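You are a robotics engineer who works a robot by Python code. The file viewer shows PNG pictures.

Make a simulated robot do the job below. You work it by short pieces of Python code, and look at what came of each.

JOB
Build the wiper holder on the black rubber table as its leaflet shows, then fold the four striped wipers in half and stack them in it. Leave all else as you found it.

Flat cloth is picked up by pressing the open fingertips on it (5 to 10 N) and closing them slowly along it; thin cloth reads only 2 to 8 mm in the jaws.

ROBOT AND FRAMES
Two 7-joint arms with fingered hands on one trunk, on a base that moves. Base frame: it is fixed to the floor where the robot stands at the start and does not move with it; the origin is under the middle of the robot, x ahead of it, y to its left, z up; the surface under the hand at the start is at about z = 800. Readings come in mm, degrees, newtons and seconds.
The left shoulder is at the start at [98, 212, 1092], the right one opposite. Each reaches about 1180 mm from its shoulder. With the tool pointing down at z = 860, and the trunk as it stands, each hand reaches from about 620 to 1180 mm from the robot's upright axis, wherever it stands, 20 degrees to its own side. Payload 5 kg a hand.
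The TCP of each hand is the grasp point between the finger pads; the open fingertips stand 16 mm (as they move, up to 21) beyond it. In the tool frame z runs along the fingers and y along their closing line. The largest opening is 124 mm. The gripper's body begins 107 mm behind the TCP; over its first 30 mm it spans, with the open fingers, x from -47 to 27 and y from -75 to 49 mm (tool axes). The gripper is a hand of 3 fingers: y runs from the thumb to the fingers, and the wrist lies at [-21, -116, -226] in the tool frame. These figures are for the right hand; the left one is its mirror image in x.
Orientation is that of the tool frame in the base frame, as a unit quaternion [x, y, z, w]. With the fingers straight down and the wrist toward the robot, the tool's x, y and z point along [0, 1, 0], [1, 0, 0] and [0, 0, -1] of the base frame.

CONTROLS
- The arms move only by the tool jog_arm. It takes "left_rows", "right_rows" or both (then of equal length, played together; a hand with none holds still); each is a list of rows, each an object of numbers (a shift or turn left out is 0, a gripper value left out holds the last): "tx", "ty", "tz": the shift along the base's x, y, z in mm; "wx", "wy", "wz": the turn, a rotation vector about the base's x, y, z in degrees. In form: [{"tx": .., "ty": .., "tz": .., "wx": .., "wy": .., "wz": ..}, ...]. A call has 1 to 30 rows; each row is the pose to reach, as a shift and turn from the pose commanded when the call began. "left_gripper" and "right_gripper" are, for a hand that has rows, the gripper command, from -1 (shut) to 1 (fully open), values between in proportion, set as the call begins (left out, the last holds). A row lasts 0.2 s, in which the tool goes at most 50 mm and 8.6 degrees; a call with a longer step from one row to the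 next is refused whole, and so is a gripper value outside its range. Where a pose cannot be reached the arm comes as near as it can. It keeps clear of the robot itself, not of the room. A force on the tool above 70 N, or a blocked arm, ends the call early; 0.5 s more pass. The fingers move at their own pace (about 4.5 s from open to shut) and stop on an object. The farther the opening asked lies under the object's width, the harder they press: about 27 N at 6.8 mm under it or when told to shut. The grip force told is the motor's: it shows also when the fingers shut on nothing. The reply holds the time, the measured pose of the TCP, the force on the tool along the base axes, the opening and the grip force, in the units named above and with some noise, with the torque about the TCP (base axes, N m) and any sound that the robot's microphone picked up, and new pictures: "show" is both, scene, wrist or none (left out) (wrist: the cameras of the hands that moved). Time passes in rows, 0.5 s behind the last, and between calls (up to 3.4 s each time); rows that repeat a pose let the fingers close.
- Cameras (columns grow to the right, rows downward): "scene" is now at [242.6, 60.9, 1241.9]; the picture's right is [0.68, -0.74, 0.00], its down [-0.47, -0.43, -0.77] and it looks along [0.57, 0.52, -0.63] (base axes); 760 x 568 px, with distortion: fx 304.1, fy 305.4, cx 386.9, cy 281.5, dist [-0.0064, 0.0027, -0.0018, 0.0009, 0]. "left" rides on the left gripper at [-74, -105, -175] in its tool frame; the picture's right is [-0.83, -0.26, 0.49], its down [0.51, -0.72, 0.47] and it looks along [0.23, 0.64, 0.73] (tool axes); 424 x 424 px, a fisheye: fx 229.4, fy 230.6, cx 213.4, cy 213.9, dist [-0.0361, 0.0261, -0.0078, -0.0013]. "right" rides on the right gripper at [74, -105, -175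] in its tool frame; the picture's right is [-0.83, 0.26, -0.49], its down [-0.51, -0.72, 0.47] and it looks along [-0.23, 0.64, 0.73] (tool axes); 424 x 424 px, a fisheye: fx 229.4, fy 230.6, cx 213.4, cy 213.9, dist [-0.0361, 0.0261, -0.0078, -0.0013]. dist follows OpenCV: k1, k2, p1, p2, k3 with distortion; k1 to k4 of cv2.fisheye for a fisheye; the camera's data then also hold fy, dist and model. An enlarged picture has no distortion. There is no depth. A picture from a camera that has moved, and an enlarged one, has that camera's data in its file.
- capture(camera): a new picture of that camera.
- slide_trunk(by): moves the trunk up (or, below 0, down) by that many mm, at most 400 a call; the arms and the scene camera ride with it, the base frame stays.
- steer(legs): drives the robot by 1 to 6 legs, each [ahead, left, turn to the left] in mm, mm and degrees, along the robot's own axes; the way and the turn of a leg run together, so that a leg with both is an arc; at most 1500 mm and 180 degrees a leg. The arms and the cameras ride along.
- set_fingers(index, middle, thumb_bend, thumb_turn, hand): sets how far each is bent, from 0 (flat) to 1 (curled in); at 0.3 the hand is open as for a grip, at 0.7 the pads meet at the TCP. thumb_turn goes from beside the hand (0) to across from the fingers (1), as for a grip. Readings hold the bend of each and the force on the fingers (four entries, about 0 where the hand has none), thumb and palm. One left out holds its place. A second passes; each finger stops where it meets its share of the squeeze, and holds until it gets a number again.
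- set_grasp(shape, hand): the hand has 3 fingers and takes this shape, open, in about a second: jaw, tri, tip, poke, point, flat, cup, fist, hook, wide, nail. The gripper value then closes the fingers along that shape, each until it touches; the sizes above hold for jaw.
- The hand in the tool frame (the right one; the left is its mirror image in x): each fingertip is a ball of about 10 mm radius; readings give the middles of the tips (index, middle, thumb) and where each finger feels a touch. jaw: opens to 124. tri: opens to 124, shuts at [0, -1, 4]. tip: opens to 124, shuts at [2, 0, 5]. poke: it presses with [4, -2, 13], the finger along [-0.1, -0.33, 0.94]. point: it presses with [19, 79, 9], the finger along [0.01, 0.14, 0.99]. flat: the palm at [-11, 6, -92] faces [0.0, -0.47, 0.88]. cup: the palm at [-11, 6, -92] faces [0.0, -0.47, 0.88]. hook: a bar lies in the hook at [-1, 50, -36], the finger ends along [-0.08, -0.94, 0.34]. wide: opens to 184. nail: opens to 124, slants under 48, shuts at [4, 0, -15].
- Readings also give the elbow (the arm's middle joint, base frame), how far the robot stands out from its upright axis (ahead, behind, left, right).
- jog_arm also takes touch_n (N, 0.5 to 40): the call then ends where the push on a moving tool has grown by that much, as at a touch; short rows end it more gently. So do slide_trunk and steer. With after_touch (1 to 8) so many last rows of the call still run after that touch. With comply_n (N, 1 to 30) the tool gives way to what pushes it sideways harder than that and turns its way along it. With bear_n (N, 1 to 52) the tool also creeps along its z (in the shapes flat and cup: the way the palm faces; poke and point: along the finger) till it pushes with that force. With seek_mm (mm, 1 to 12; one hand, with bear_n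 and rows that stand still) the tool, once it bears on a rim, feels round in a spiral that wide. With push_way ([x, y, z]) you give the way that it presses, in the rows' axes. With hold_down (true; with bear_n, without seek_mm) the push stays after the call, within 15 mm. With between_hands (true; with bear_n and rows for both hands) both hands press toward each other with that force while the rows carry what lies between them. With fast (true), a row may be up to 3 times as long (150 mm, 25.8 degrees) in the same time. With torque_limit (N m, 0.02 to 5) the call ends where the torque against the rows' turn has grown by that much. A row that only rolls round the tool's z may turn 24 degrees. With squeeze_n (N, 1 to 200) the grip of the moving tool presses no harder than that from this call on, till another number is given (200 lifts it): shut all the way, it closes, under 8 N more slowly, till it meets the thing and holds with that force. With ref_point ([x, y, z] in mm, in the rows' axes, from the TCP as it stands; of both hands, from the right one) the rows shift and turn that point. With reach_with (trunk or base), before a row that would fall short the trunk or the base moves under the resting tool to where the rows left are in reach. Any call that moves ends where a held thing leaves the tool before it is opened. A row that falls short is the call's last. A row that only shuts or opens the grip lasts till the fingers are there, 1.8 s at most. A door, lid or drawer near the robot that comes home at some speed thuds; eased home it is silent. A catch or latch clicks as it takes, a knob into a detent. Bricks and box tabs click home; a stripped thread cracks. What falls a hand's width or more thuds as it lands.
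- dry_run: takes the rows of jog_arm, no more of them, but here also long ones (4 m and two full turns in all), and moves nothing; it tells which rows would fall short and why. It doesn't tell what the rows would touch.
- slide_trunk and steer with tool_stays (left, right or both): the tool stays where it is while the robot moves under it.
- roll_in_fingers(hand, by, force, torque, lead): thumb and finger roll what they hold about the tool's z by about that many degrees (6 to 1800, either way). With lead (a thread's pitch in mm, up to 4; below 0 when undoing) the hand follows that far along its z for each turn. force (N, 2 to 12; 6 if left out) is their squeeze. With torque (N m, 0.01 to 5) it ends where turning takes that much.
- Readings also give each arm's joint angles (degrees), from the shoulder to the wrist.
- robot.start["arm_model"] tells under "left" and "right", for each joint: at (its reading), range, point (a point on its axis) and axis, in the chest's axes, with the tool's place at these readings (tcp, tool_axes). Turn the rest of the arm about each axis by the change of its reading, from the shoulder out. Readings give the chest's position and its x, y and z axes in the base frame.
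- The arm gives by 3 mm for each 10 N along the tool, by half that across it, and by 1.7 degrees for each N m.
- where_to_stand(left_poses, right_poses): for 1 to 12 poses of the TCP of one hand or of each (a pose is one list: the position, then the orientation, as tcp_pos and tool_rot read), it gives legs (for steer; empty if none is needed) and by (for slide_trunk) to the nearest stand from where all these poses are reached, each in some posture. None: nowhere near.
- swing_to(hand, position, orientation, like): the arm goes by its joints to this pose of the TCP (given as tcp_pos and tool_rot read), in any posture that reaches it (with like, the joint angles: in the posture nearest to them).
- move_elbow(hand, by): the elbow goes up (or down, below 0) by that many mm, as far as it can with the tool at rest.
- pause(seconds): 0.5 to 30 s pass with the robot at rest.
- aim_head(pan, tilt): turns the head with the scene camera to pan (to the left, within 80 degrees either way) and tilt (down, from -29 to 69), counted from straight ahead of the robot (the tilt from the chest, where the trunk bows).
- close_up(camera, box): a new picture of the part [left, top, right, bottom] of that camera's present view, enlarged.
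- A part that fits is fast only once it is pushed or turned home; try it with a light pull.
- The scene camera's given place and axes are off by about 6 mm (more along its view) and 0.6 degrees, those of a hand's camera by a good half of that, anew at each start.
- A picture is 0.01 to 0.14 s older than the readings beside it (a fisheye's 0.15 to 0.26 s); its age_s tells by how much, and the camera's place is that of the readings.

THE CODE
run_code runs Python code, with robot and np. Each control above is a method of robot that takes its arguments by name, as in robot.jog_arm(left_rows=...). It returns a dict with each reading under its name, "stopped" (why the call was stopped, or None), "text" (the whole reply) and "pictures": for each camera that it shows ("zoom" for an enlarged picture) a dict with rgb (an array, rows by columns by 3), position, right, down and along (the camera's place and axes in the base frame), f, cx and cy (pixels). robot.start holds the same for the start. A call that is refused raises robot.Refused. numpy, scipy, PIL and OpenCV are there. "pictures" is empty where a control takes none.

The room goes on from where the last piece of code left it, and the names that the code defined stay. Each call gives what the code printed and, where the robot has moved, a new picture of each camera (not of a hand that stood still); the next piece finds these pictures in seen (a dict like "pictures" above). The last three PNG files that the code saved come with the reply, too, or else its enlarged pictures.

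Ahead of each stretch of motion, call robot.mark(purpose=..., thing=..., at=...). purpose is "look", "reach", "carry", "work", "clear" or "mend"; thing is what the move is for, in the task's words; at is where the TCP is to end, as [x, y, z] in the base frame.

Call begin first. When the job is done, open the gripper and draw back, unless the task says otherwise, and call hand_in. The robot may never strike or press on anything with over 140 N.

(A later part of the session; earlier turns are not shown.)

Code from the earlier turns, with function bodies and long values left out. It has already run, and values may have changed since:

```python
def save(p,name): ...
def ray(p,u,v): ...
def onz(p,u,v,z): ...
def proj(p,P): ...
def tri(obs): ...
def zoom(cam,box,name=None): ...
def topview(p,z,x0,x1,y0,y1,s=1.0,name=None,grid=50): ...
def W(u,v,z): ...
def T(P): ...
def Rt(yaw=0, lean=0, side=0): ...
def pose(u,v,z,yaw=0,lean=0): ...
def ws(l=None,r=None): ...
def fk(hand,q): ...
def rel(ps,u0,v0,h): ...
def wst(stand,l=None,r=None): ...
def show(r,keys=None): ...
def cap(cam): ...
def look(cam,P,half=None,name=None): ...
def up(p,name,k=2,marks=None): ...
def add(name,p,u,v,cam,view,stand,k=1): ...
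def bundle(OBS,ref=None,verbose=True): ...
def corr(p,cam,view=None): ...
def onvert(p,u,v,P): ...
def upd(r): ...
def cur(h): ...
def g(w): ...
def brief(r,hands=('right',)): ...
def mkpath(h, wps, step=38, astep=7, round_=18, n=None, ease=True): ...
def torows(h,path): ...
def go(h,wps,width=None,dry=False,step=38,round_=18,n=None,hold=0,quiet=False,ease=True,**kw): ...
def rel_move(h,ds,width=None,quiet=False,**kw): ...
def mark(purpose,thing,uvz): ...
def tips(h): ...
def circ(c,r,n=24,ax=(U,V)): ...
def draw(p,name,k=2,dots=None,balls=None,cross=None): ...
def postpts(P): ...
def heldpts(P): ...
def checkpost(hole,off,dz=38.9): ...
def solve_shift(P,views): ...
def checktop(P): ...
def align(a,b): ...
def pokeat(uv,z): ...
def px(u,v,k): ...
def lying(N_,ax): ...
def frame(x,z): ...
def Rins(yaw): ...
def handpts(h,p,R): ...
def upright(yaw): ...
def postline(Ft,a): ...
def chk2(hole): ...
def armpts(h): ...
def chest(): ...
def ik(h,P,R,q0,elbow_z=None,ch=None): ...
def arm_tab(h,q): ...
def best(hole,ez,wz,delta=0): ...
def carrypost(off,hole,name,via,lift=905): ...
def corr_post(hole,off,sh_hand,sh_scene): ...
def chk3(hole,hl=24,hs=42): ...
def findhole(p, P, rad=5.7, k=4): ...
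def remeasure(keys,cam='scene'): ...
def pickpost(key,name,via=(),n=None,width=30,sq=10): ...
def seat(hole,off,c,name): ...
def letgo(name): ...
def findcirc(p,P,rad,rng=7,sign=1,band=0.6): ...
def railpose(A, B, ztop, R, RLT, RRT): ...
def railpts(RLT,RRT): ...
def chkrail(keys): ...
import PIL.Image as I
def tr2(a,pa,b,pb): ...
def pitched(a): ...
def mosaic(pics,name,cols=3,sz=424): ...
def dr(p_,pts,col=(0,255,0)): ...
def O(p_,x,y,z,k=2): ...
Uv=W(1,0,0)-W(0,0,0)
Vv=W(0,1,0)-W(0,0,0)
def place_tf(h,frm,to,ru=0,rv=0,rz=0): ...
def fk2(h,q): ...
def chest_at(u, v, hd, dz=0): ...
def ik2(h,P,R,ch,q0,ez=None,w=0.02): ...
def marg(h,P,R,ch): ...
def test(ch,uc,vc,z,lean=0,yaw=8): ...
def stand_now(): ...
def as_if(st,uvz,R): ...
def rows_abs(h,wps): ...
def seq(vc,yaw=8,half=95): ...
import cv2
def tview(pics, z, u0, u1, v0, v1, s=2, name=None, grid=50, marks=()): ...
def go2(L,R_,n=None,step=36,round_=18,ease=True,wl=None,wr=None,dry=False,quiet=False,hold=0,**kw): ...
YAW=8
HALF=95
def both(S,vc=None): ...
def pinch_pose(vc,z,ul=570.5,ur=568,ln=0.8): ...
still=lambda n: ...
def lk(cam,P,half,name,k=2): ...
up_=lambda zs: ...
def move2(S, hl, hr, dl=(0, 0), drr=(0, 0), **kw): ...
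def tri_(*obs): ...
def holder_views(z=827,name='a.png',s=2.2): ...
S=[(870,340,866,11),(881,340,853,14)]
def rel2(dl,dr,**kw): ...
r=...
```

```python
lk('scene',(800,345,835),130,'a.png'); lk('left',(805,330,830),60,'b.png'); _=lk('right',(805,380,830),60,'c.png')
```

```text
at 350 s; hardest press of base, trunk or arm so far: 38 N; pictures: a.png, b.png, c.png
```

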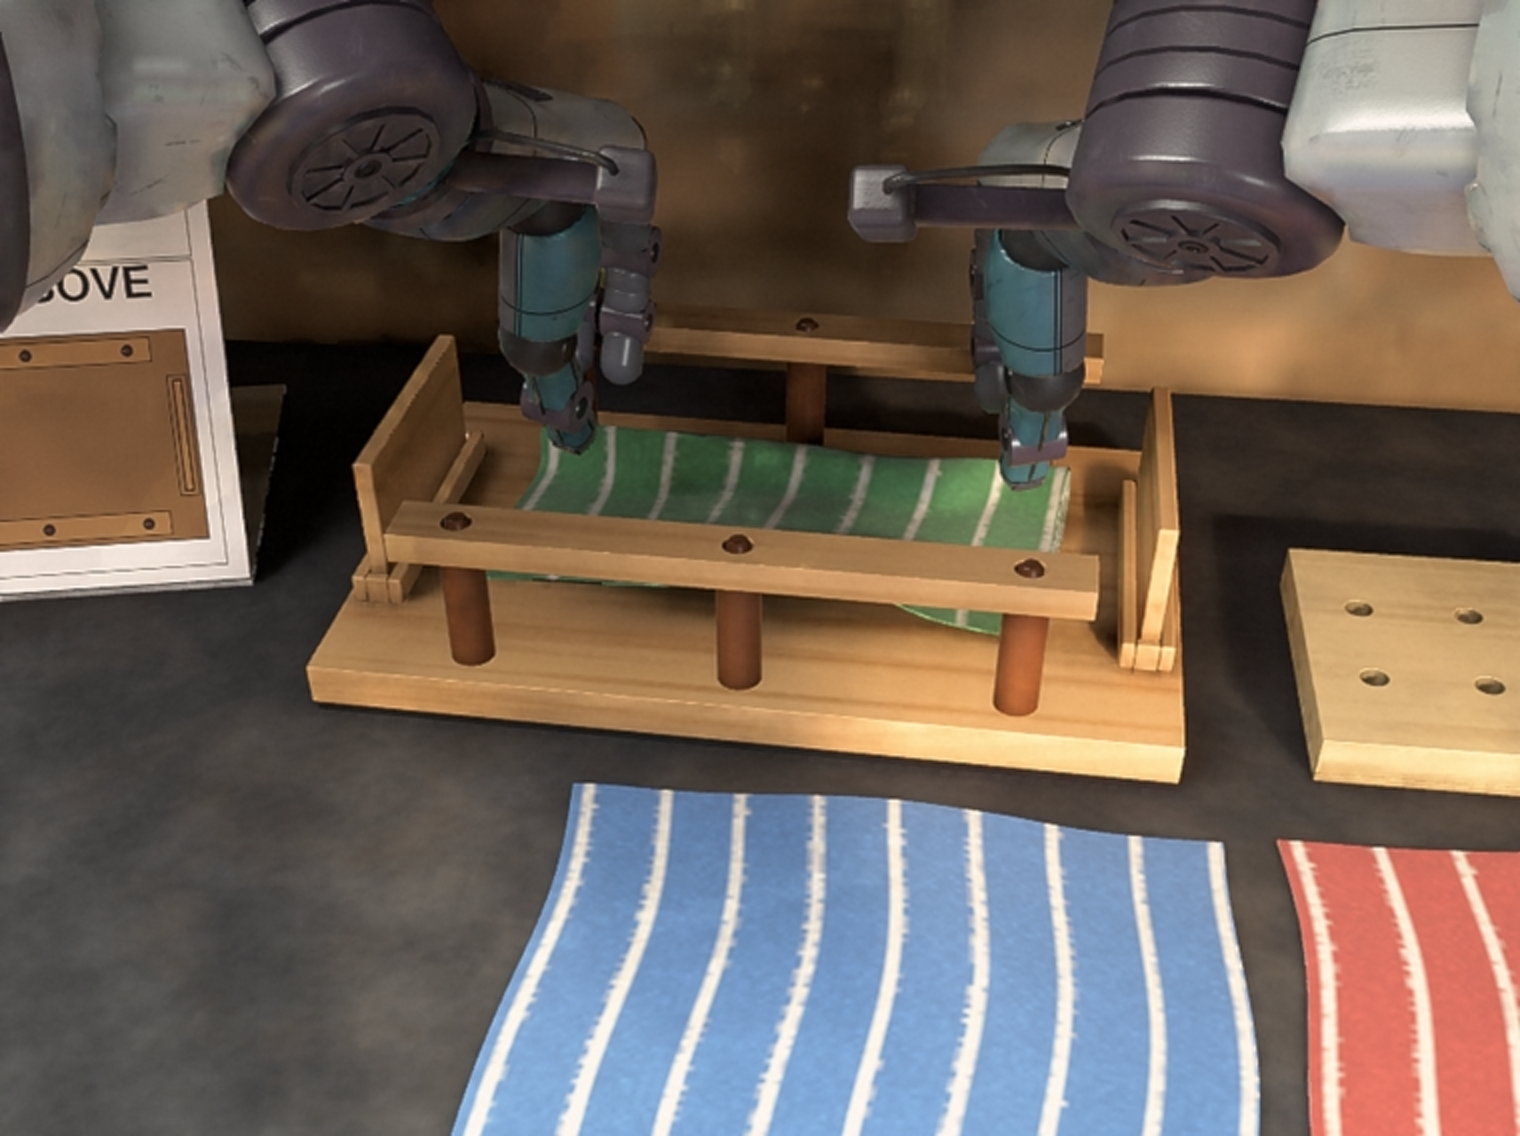

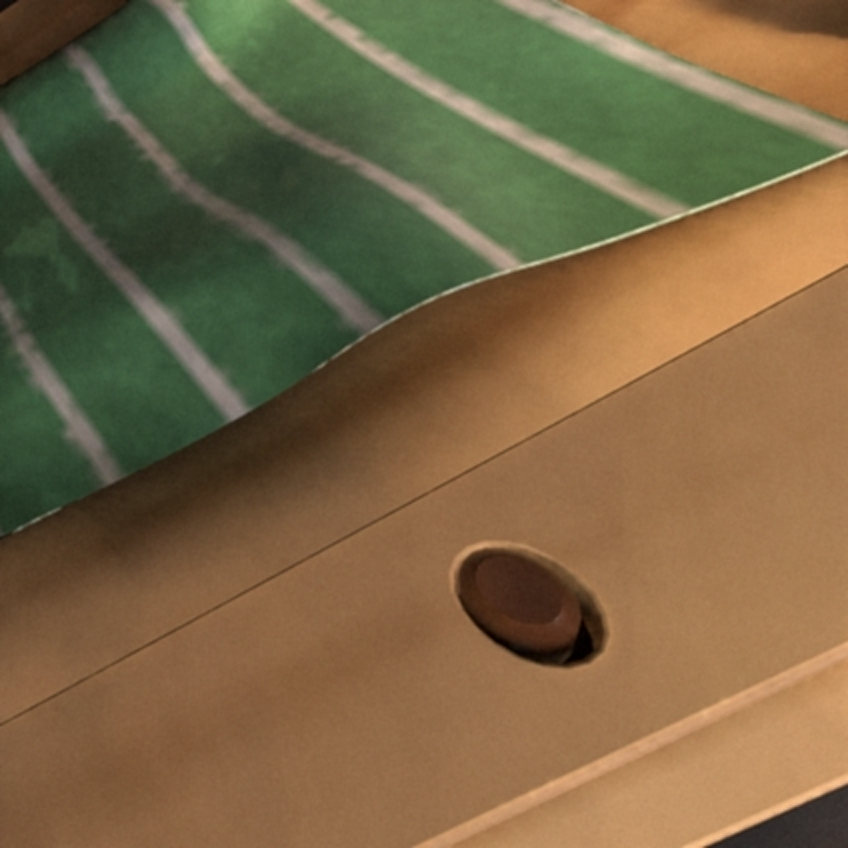

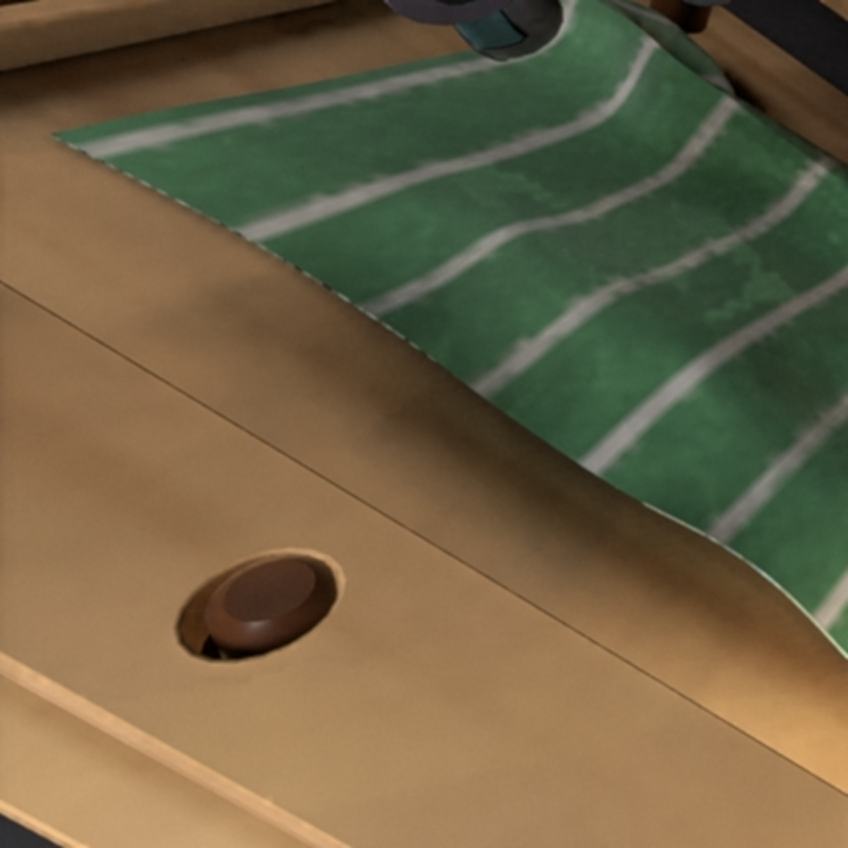

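```python
def heightmap(pl_list,pr_list,u0=780,u1=925,v0=225,v1=475,zs=np.arange(818,866,1.0),name='a.png',win=(9,41)):
    costs=[]
    for z in zs:
        ims=[]
        for p_ in (pl_list,pr_list):
            raw,us,vs=tview(p_,z,u0,u1,v0,v1,1.5,None,grid=0)
            f=raw.astype(np.float32); s=f.min(2)/(f.max(2)+5)   # whiteness
            s=s-cv2.blur(s,(41,1)); ims.append(s)
        a,b=ims; k=(win[1],win[0])
        costs.append(cv2.blur(a*b,k)/np.sqrt(cv2.blur(a*a,k)*cv2.blur(b*b,k)+1e-9))
    C=np.array(costs); Zm=zs[C.argmax(0)]; q_=C.max(0)
    return Zm,q_,us,vs
pl=corr(cap('left'),'left'); pr=corr(cap('right'),'right')
Zm,q_,us,vs=heightmap(pl,pr)
print('   ',' '.join('%4d'%v for v in vs[15::30]))
for i in range(4,len(us),12): print('%3d'%us[i],' '.join(('%4d'%Zm[i,j] if q_[i,j]>0.6 else '   .') for j in range(15,len(vs),30)))
```

```text
464  444  424  404  384  364  344  324  304  284  264  244
922    .    .  828  829    .  829    .    .    .    .  834  827
914    .    .  834  834    .  836    .    .    .    .  836    .
906    .  846    .  862    .    .    .  837  838  837  838  838
898    .  850    .    .  838  844  842  841  840  839  838  839
890    .  853  845  847  842  841  837  836  836  836  832  831
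882    .    .  833  836  834  833  833  832  832  830  829  829
874  824  840  829  829  831  832  832  830  830  827  829  829
866  829  829  829  829  831  832  833  831  830  828  829  827
858  829  829  828  829  833  834  834  831  829  828  828  828
850  830  830  828  829  834  835  836  831  830  828  828  828
842  830  830  829  831  835  837  838  832  831  831  828  828
834  830  830  830  834  838  839  840  835  835  833  828  828
826  830  830  830  834  840  841  842  840  838  835  828  829
818  830  830  829  831  839  841  842  842  840  836  829  828
810  831  829  828  829  836  839  840  842  840  837  829  828
802    .    .  828  829  833  836  838  841  840  837  829  830
794    .    .    .    .    .  836  836  840  837  837  830    .
786    .    .    .    .    .    .    .    .  843  839    .    .
at 350 s; hardest press of base, trunk or arm so far: 38 N; pictures: none, as the robot has not moved
```

```python
mark('reach','blue wiper',(568,188,828))
a,b=pinch_pose(283,832,ul=570.5,ur=569,ln=0.3)
L=[((870,434,925),Rt(-YAW,10)),((700,400,945),Rt(-YAW,3)),((570.5,378,890),a[1]),a]
R_=[((868,246,925),Rt(YAW,10)),((700,210,945),Rt(YAW,3)),((569,188,890),b[1]),b]
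r=rel2([(-3,0,10),(-8,0,28)],[(-3,0,10),(-6,0,28)])
r=go2(L,R_,wl=52,wr=52,round_=30)
lk('left',(815,345,840),110,'a.png'); lk('right',(815,345,840),110,'b.png'); _=lk('scene',(830,347,850),150,'c.png')
```

```text
t 354.4 stopped: None
  left uvz [569.3 377.4 831.7] rot [ 0.1 -0.2 -8.3] F [-0.2  0.1  0.4] Tq [-0.01, 0.0, 0.0] w 51.2 gf 0.1 tips [[-8.0, 36.1, 4.8], [15.2, 34.3, 3.8], [-0.7, -36.9, 3.0]] ff [0.0, 0.0, 0.0, 0.1, 0.0, 0.0] q [133.3, 45.9, -105.2, 125.9, 52.2, -65.6, 75.3]
  right uvz [568.2 187.4 832.4] rot [-0.  -0.3  8.1] F [-0.1 -0.5  0.1] Tq [0.05, 0.02, 0.05] w 48.2 gf 0.0 tips [[7.8, 36.3, 4.7], [-16.5, 36.5, 5.7], [-0.2, -36.5, 4.3]] ff [0.0, 0.0, 0.0, 0.0, 0.0, 0.0] q [139.5, 51.3, -112.5, 131.9, 50.3, -71.6, 89.7]
  > left joints allow a turn about the tool's z of: [230.0, -100.0]
  > right joints allow a turn about the tool's z of: [90.0, -240.0]
  > hardest press of base, trunk or arm so far: 38 N
  > stops so far: 1
elbows [ 290.  817. 1141.] [ 394. -274. 1167.]
at 354 s; hardest press of base, trunk or arm so far: 38 N; pictures: scene, right, left, a.png, b.png, c.png
```

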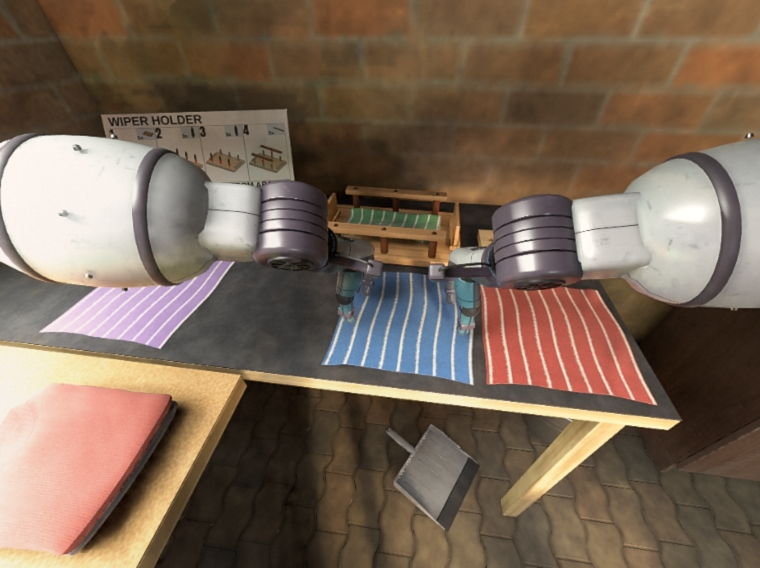

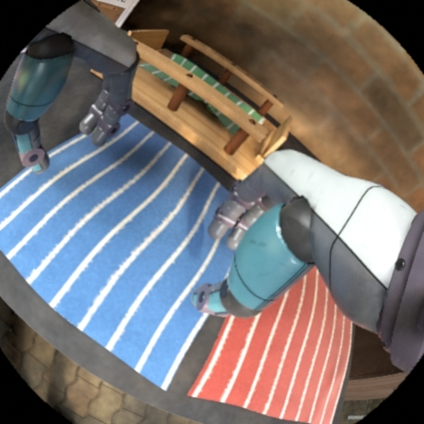

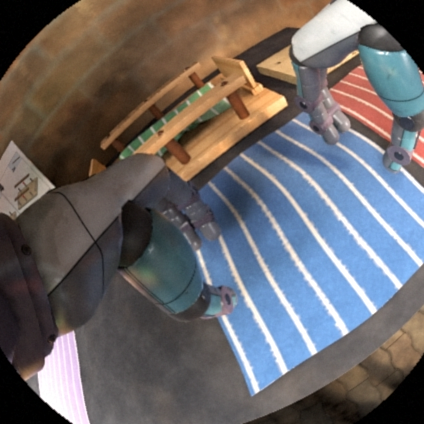

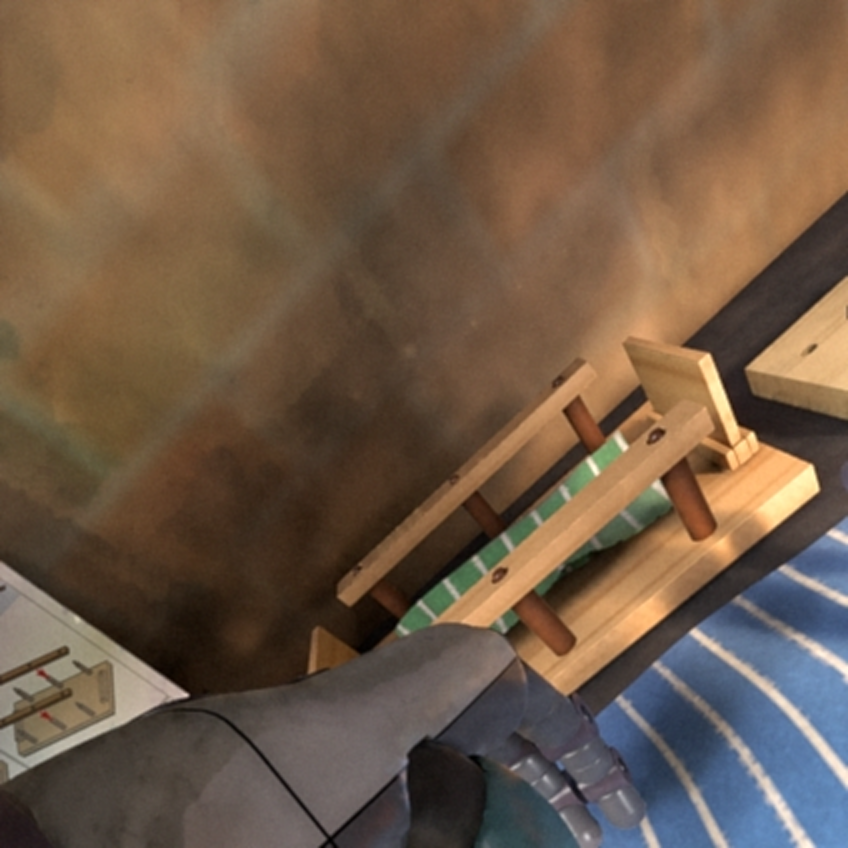

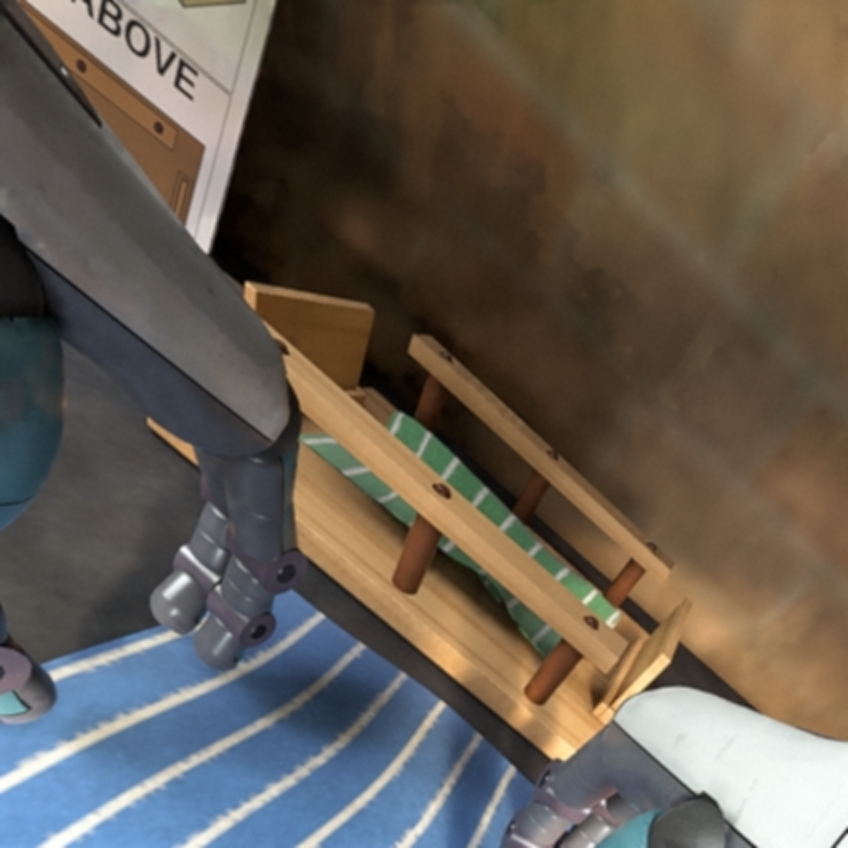

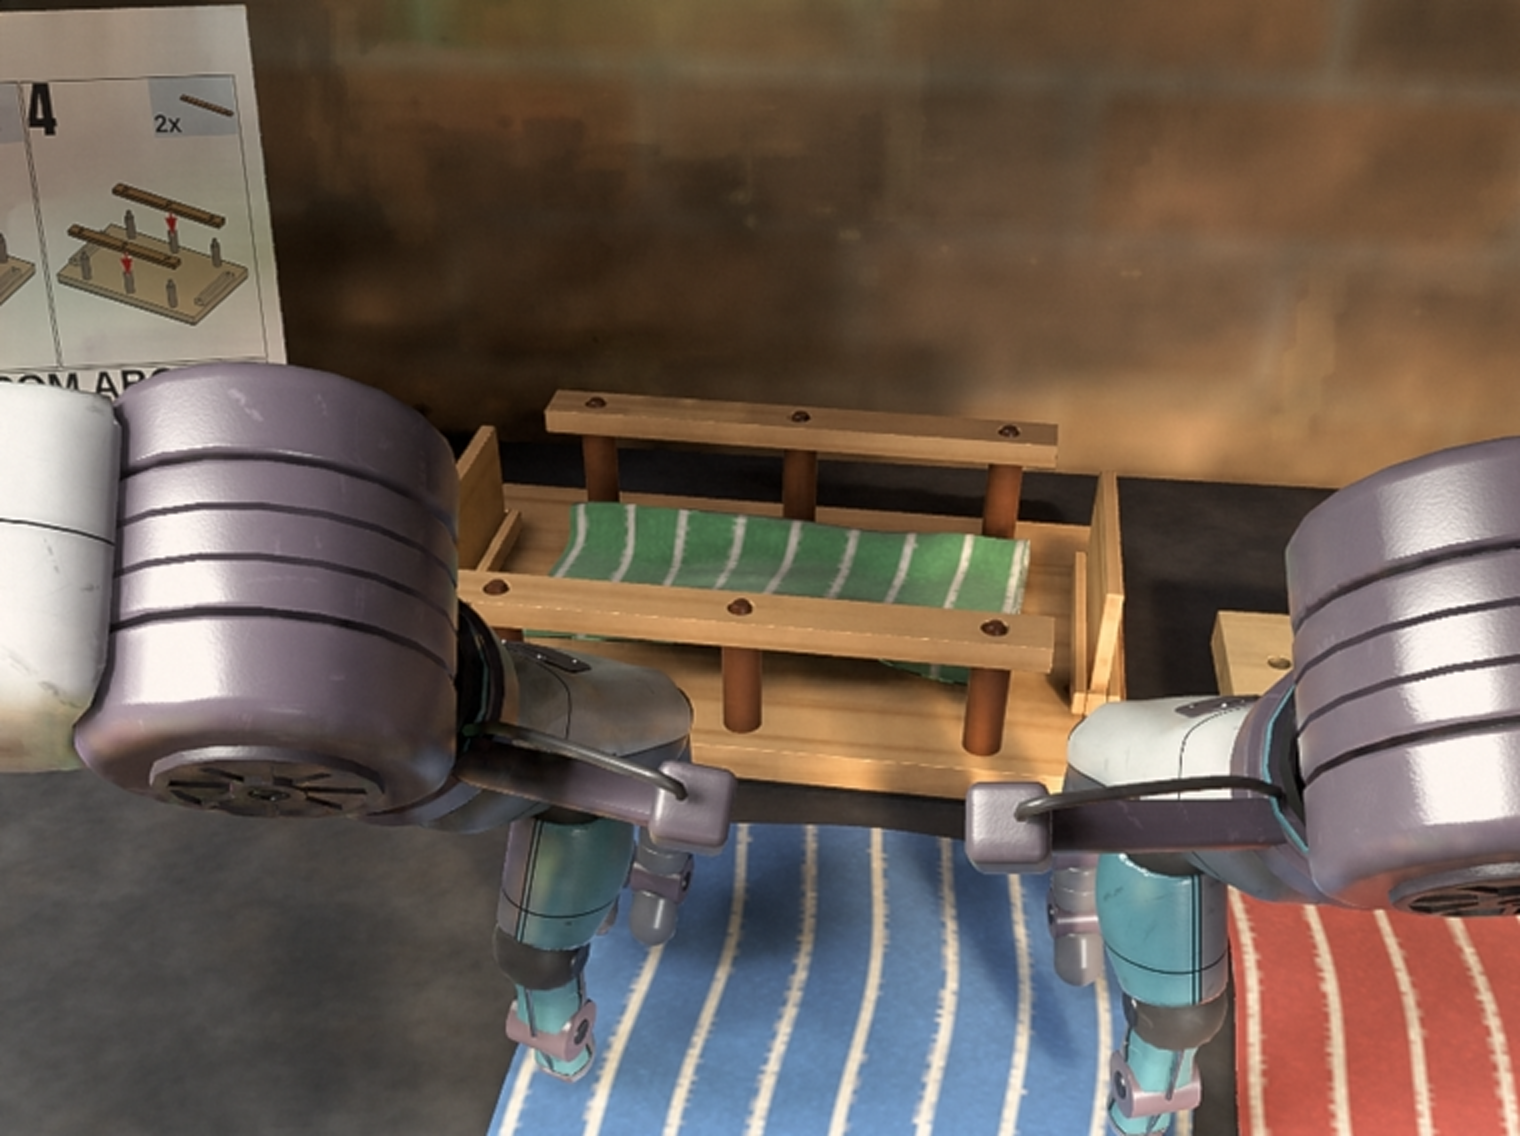

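```python
def bright(p_,name,k=2.5,gam=0.55,rot=0):
    im=(255*(p_['rgb']/255.)**gam).astype(np.uint8)
    I.fromarray(im).resize((int(im.shape[1]*k),int(im.shape[0]*k)),I.BICUBIC).rotate(rot,I.BICUBIC).save(name)
a=look('left',W(810,315,835),40); bright(a,'a.png',rot=-35)
b=look('right',W(810,320,835),45); bright(b,'b.png',rot=42)
b=look('right',W(810,410,835),45); bright(b,'c.png',rot=42)
```

```text
at 354 s; hardest press of base, trunk or arm so far: 38 N; pictures: a.png, b.png, c.png
```

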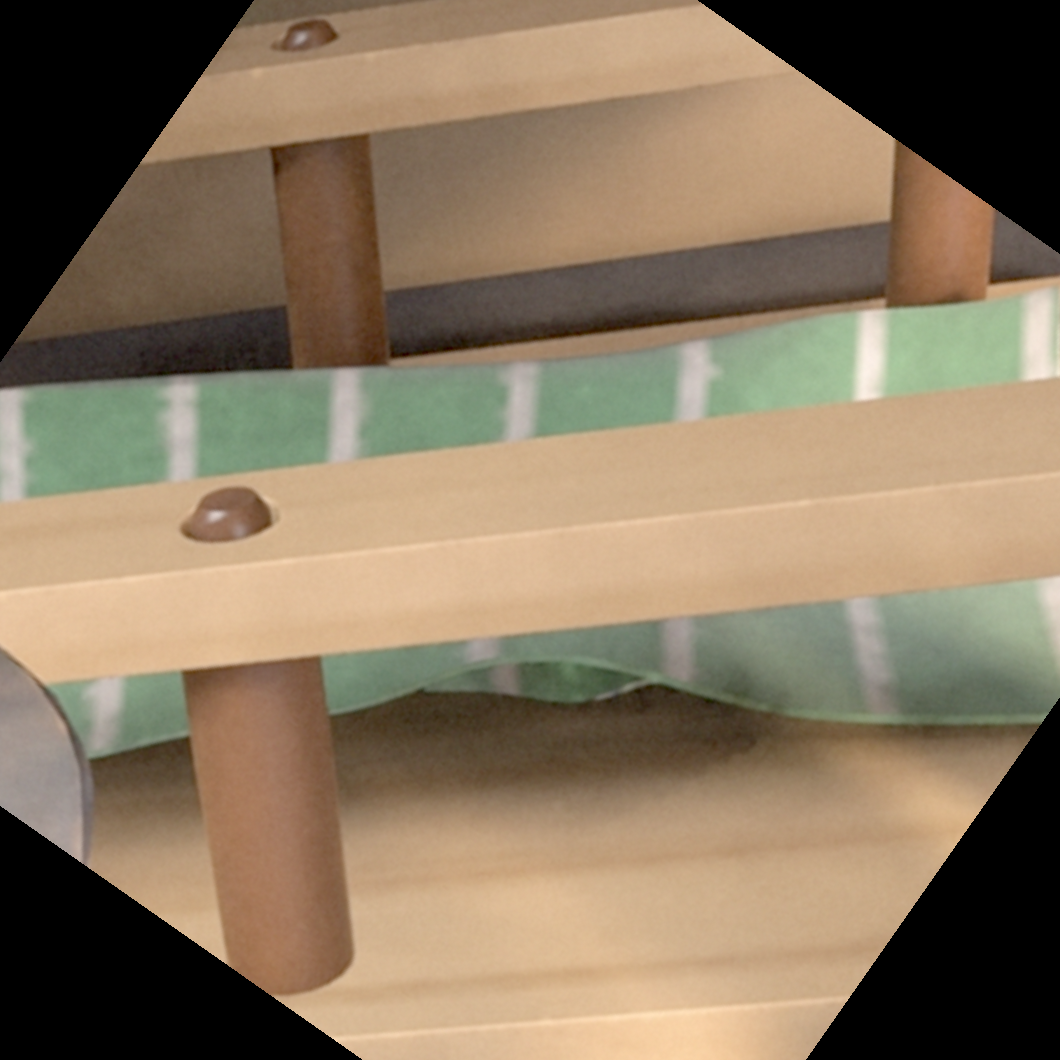

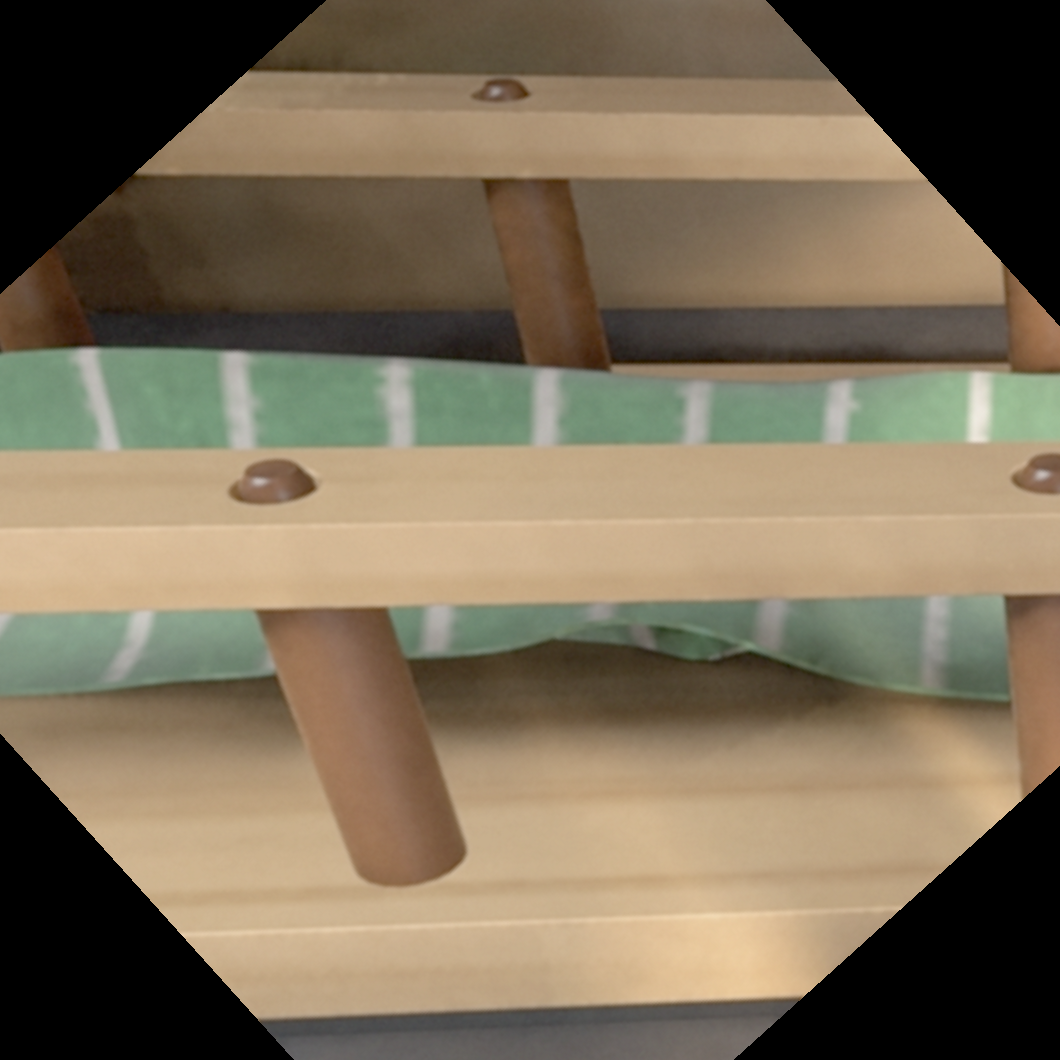

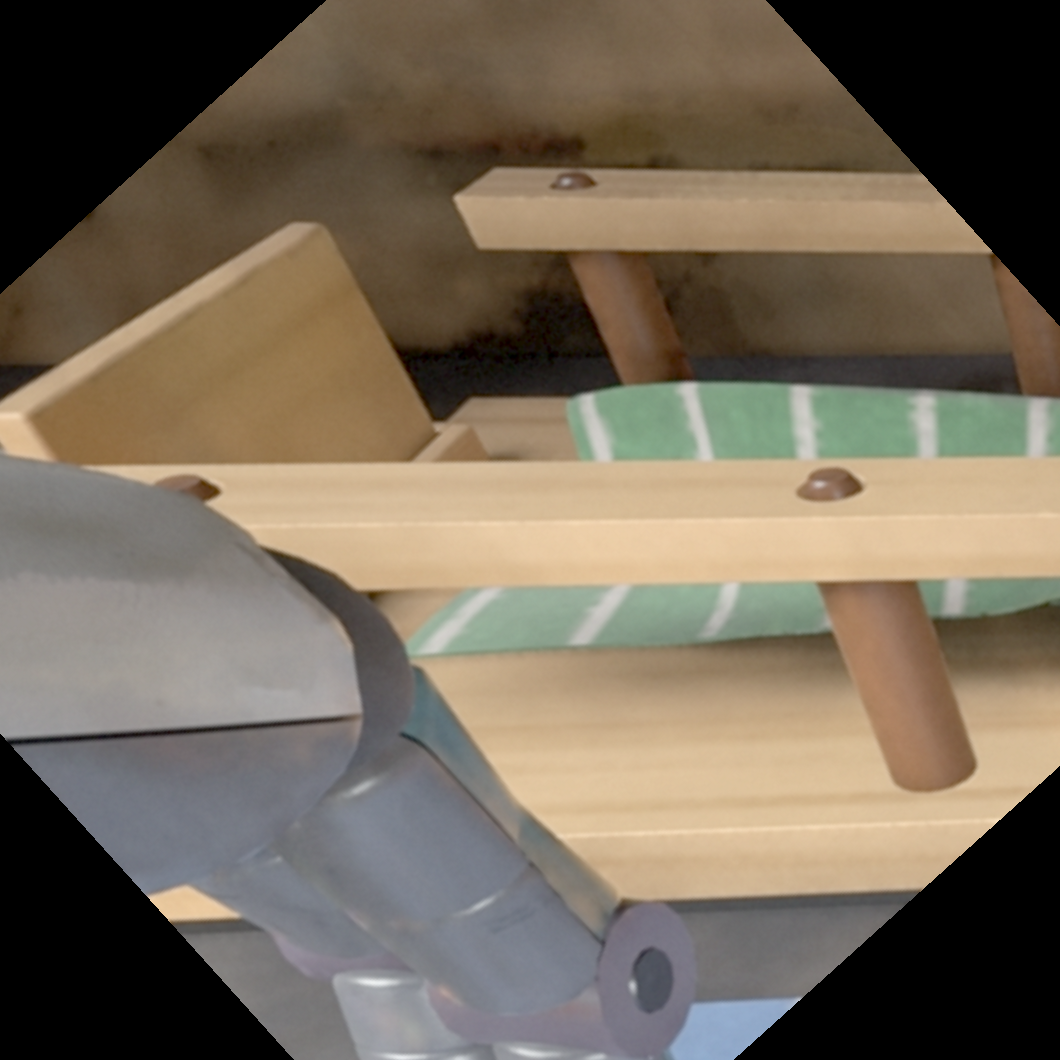

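```python
pl_g,pr_g=pl,pr
pl=corr(cap('left'),'left'); pr=corr(cap('right'),'right')
Zm,q_,us,vs=heightmap(pl,pr,u0=470,u1=680,v0=200,v1=370,zs=np.arange(794,816,0.5))
print('   ',' '.join('%6d'%v for v in vs[15::40]))
for i in range(4,len(us),45): print('%3d'%us[i],' '.join(('%6.1f'%Zm[i,j] if q_[i,j]>0.6 else '     .') for j in range(15,len(vs),40)))
ims=[]
for p_ in (pl_g,pr_g):
    tview(p_,828.5,760,950,190,510,3,'t.png',grid=0); im=np.array(I.open('t.png')); ims.append((255*(im/255.)**0.6).astype(np.uint8))
I.fromarray(np.vstack(ims)).save('a.png'); import os; os.remove('t.png')
s_=look('scene',W(860,230,830),35); bright(s_,'b.png',k=1.5,gam=0.7)
```

```text
359    333    306    279    253    226
677  800.5  801.5  801.5  803.0  804.0  805.0
647  794.0  801.5  802.0  802.5  803.5  805.0
617  797.5  802.0  802.5  803.0  804.5  805.5
587  801.5  802.0  802.5  803.5  804.5  805.5
557  802.0  802.0  803.0  803.5  804.5  806.0
527  802.0  802.0  802.5  804.0  805.0  806.0
497  802.5  802.5  803.0  804.0  805.0  806.5
at 354 s; hardest press of base, trunk or arm so far: 38 N; pictures: a.png, b.png
```

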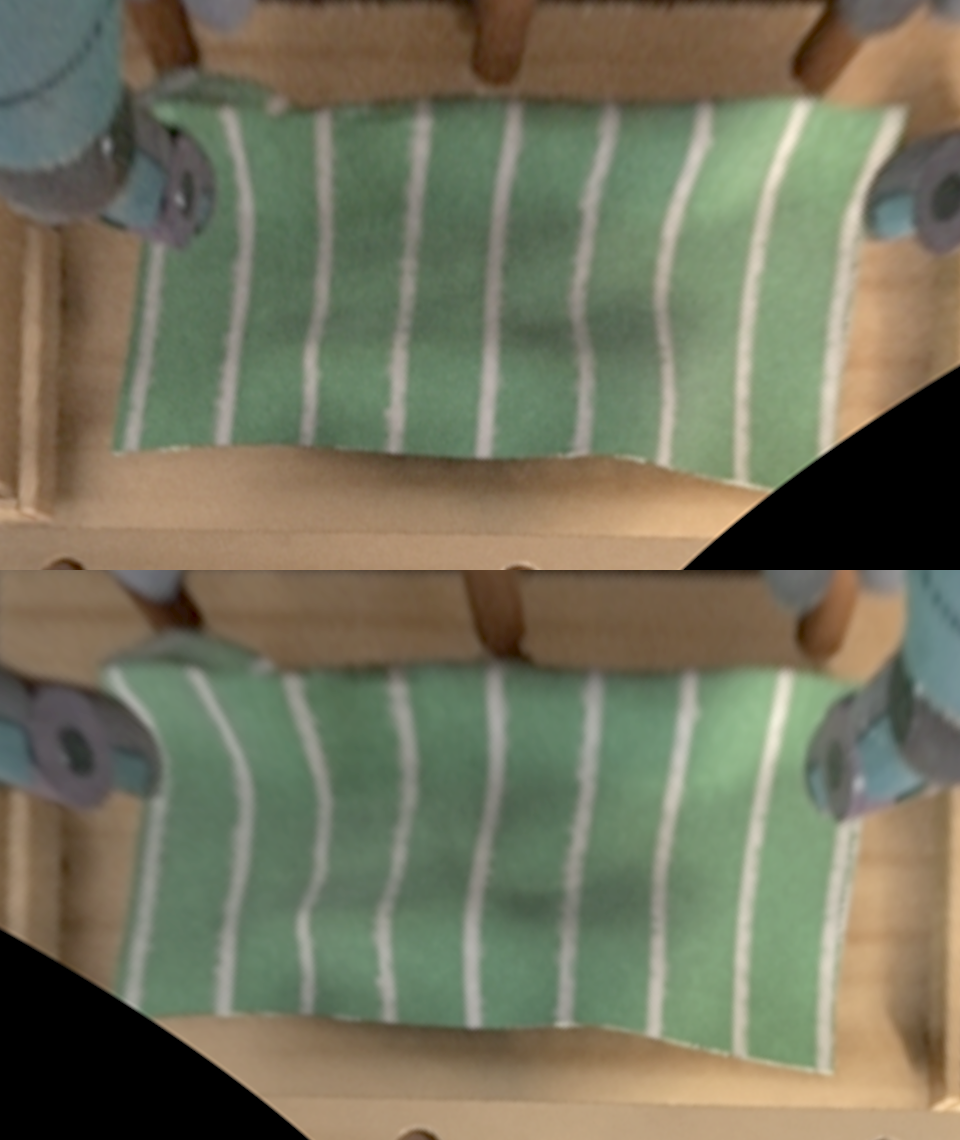

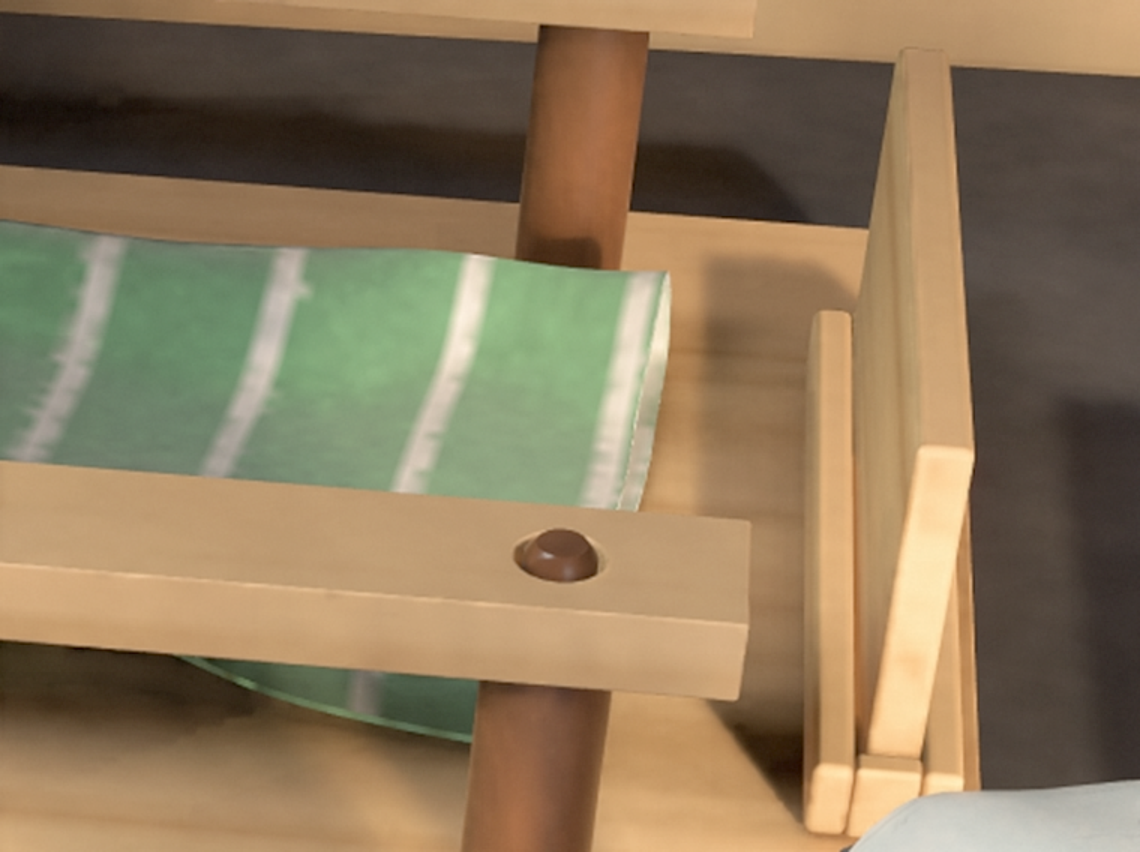

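```python
def centre_u(vc):
    out=[]
    for cam,dv in (('left',50),('right',-50)):
        p_=corr(cap(cam),cam); raw,us,vs=tview(p_,803.5,425,715,vc+dv-12,vc+dv+12,2,None,grid=0)
        f=raw.astype(float); col=f.max(2).mean(1); thr=(np.median(col[120:460])+col[:8].mean())/2
        idx=np.where(col>thr)[0]; idx=idx[(idx>14)&(idx<len(col)-14)]
        out.append((us[idx[-1]],us[idx[0]],(us[idx[-1]]+us[idx[0]])/2))
    return out
print(centre_u(283))
def pinch(nm,vc,ul,ur):
    mark('work',nm,(ur,vc-HALF,817))
    a,b=pinch_pose(vc,823,ul=ul,ur=ur,ln=0)
    go2([a],[b],n=2,quiet=True,ease=False)
    r=robot.jog_arm(left_rows=still(4),right_rows=still(4),bear_n=7); upd(r)
    print('press',[ (T(cur(h)[0])[2].round(1),r[h+'_wrist_force'],r[h+'_torque']) for h in ('left','right')])
    rows=[dict(wx=float(Vv[0]*a_),wy=float(Vv[1]*a_)) for a_ in list(np.linspace(0.15,1.2,8))+[1.2]*5]
    r=robot.jog_arm(left_rows=rows,right_rows=rows,bear_n=7,left_gripper=-1,right_gripper=-1,squeeze_n=25); upd(r); brief(r,('left','right'))
    return r
r=pinch('blue wiper',283,570.5,569)
lk('left',(570,200,815),55,'a.png'); lk('right',(568,366,815),55,'b.png'); _=look('scene',W(568,283,815),150,'c.png')
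```

```text
[(np.float64(432.5), np.float64(693.0), np.float64(562.75)), (np.float64(441.5), np.float64(651.0), np.float64(546.25))]
elbows [ 291.  815. 1135.] [ 396. -273. 1162.]
press [(np.float64(817.2), [-0.5, 0.8, 8.2], [-0.02, 0.12, 0.02]), (np.float64(816.2), [1.2, -0.5, 5.9], [0.02, -0.08, 0.04])]
t 358.6 stopped: stopped in row 9 (right hand): the held thing left the tool; the commanded pose is now the measured one
  left uvz [573.6 377.8 819. ] rot [-0.6  0.2 -7.5] F [-0.3  0.1  0.3] Tq [0.0, -0.03, 0.0] w 19.5 gf 0.0 tips [[-9.4, 10.7, 5.0], [14.4, 35.0, 4.7], [-0.1, -17.1, 4.2]] ff [0.0, 0.0, 0.0, 0.1, 0.0, 0.1] q [131.6, 45.7, -104.9, 124.9, 51.4, -65.2, 75.7]
  right uvz [569.4 189.  816.3] rot [0.  0.5 8.5] F [0.3 0.  7. ] Tq [-0.05, 0.01, 0.07] w 21.4 gf 0.0 tips [[8.2, 28.3, 4.0], [-15.7, 16.3, 5.2], [0.7, -21.0, 3.4]] ff [0.1, 0.1, 0.0, 0.1, 0.0, 0.0] q [137.5, 51.0, -112.4, 131.0, 49.4, -70.8, 89.1]
  > left joints allow a turn about the tool's z of: [230.0, -100.0]
  > right joints allow a turn about the tool's z of: [90.0, -240.0]
  > hardest press of base, trunk or arm so far: 38 N
  > stops so far: 1
  > stopped in row 9 (right hand): the held thing left the tool; the commanded pose is now the measured one
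at 359 s; hardest press of base, trunk or arm so far: 38 N; pictures: scene, right, left, a.png, b.png, c.png
```

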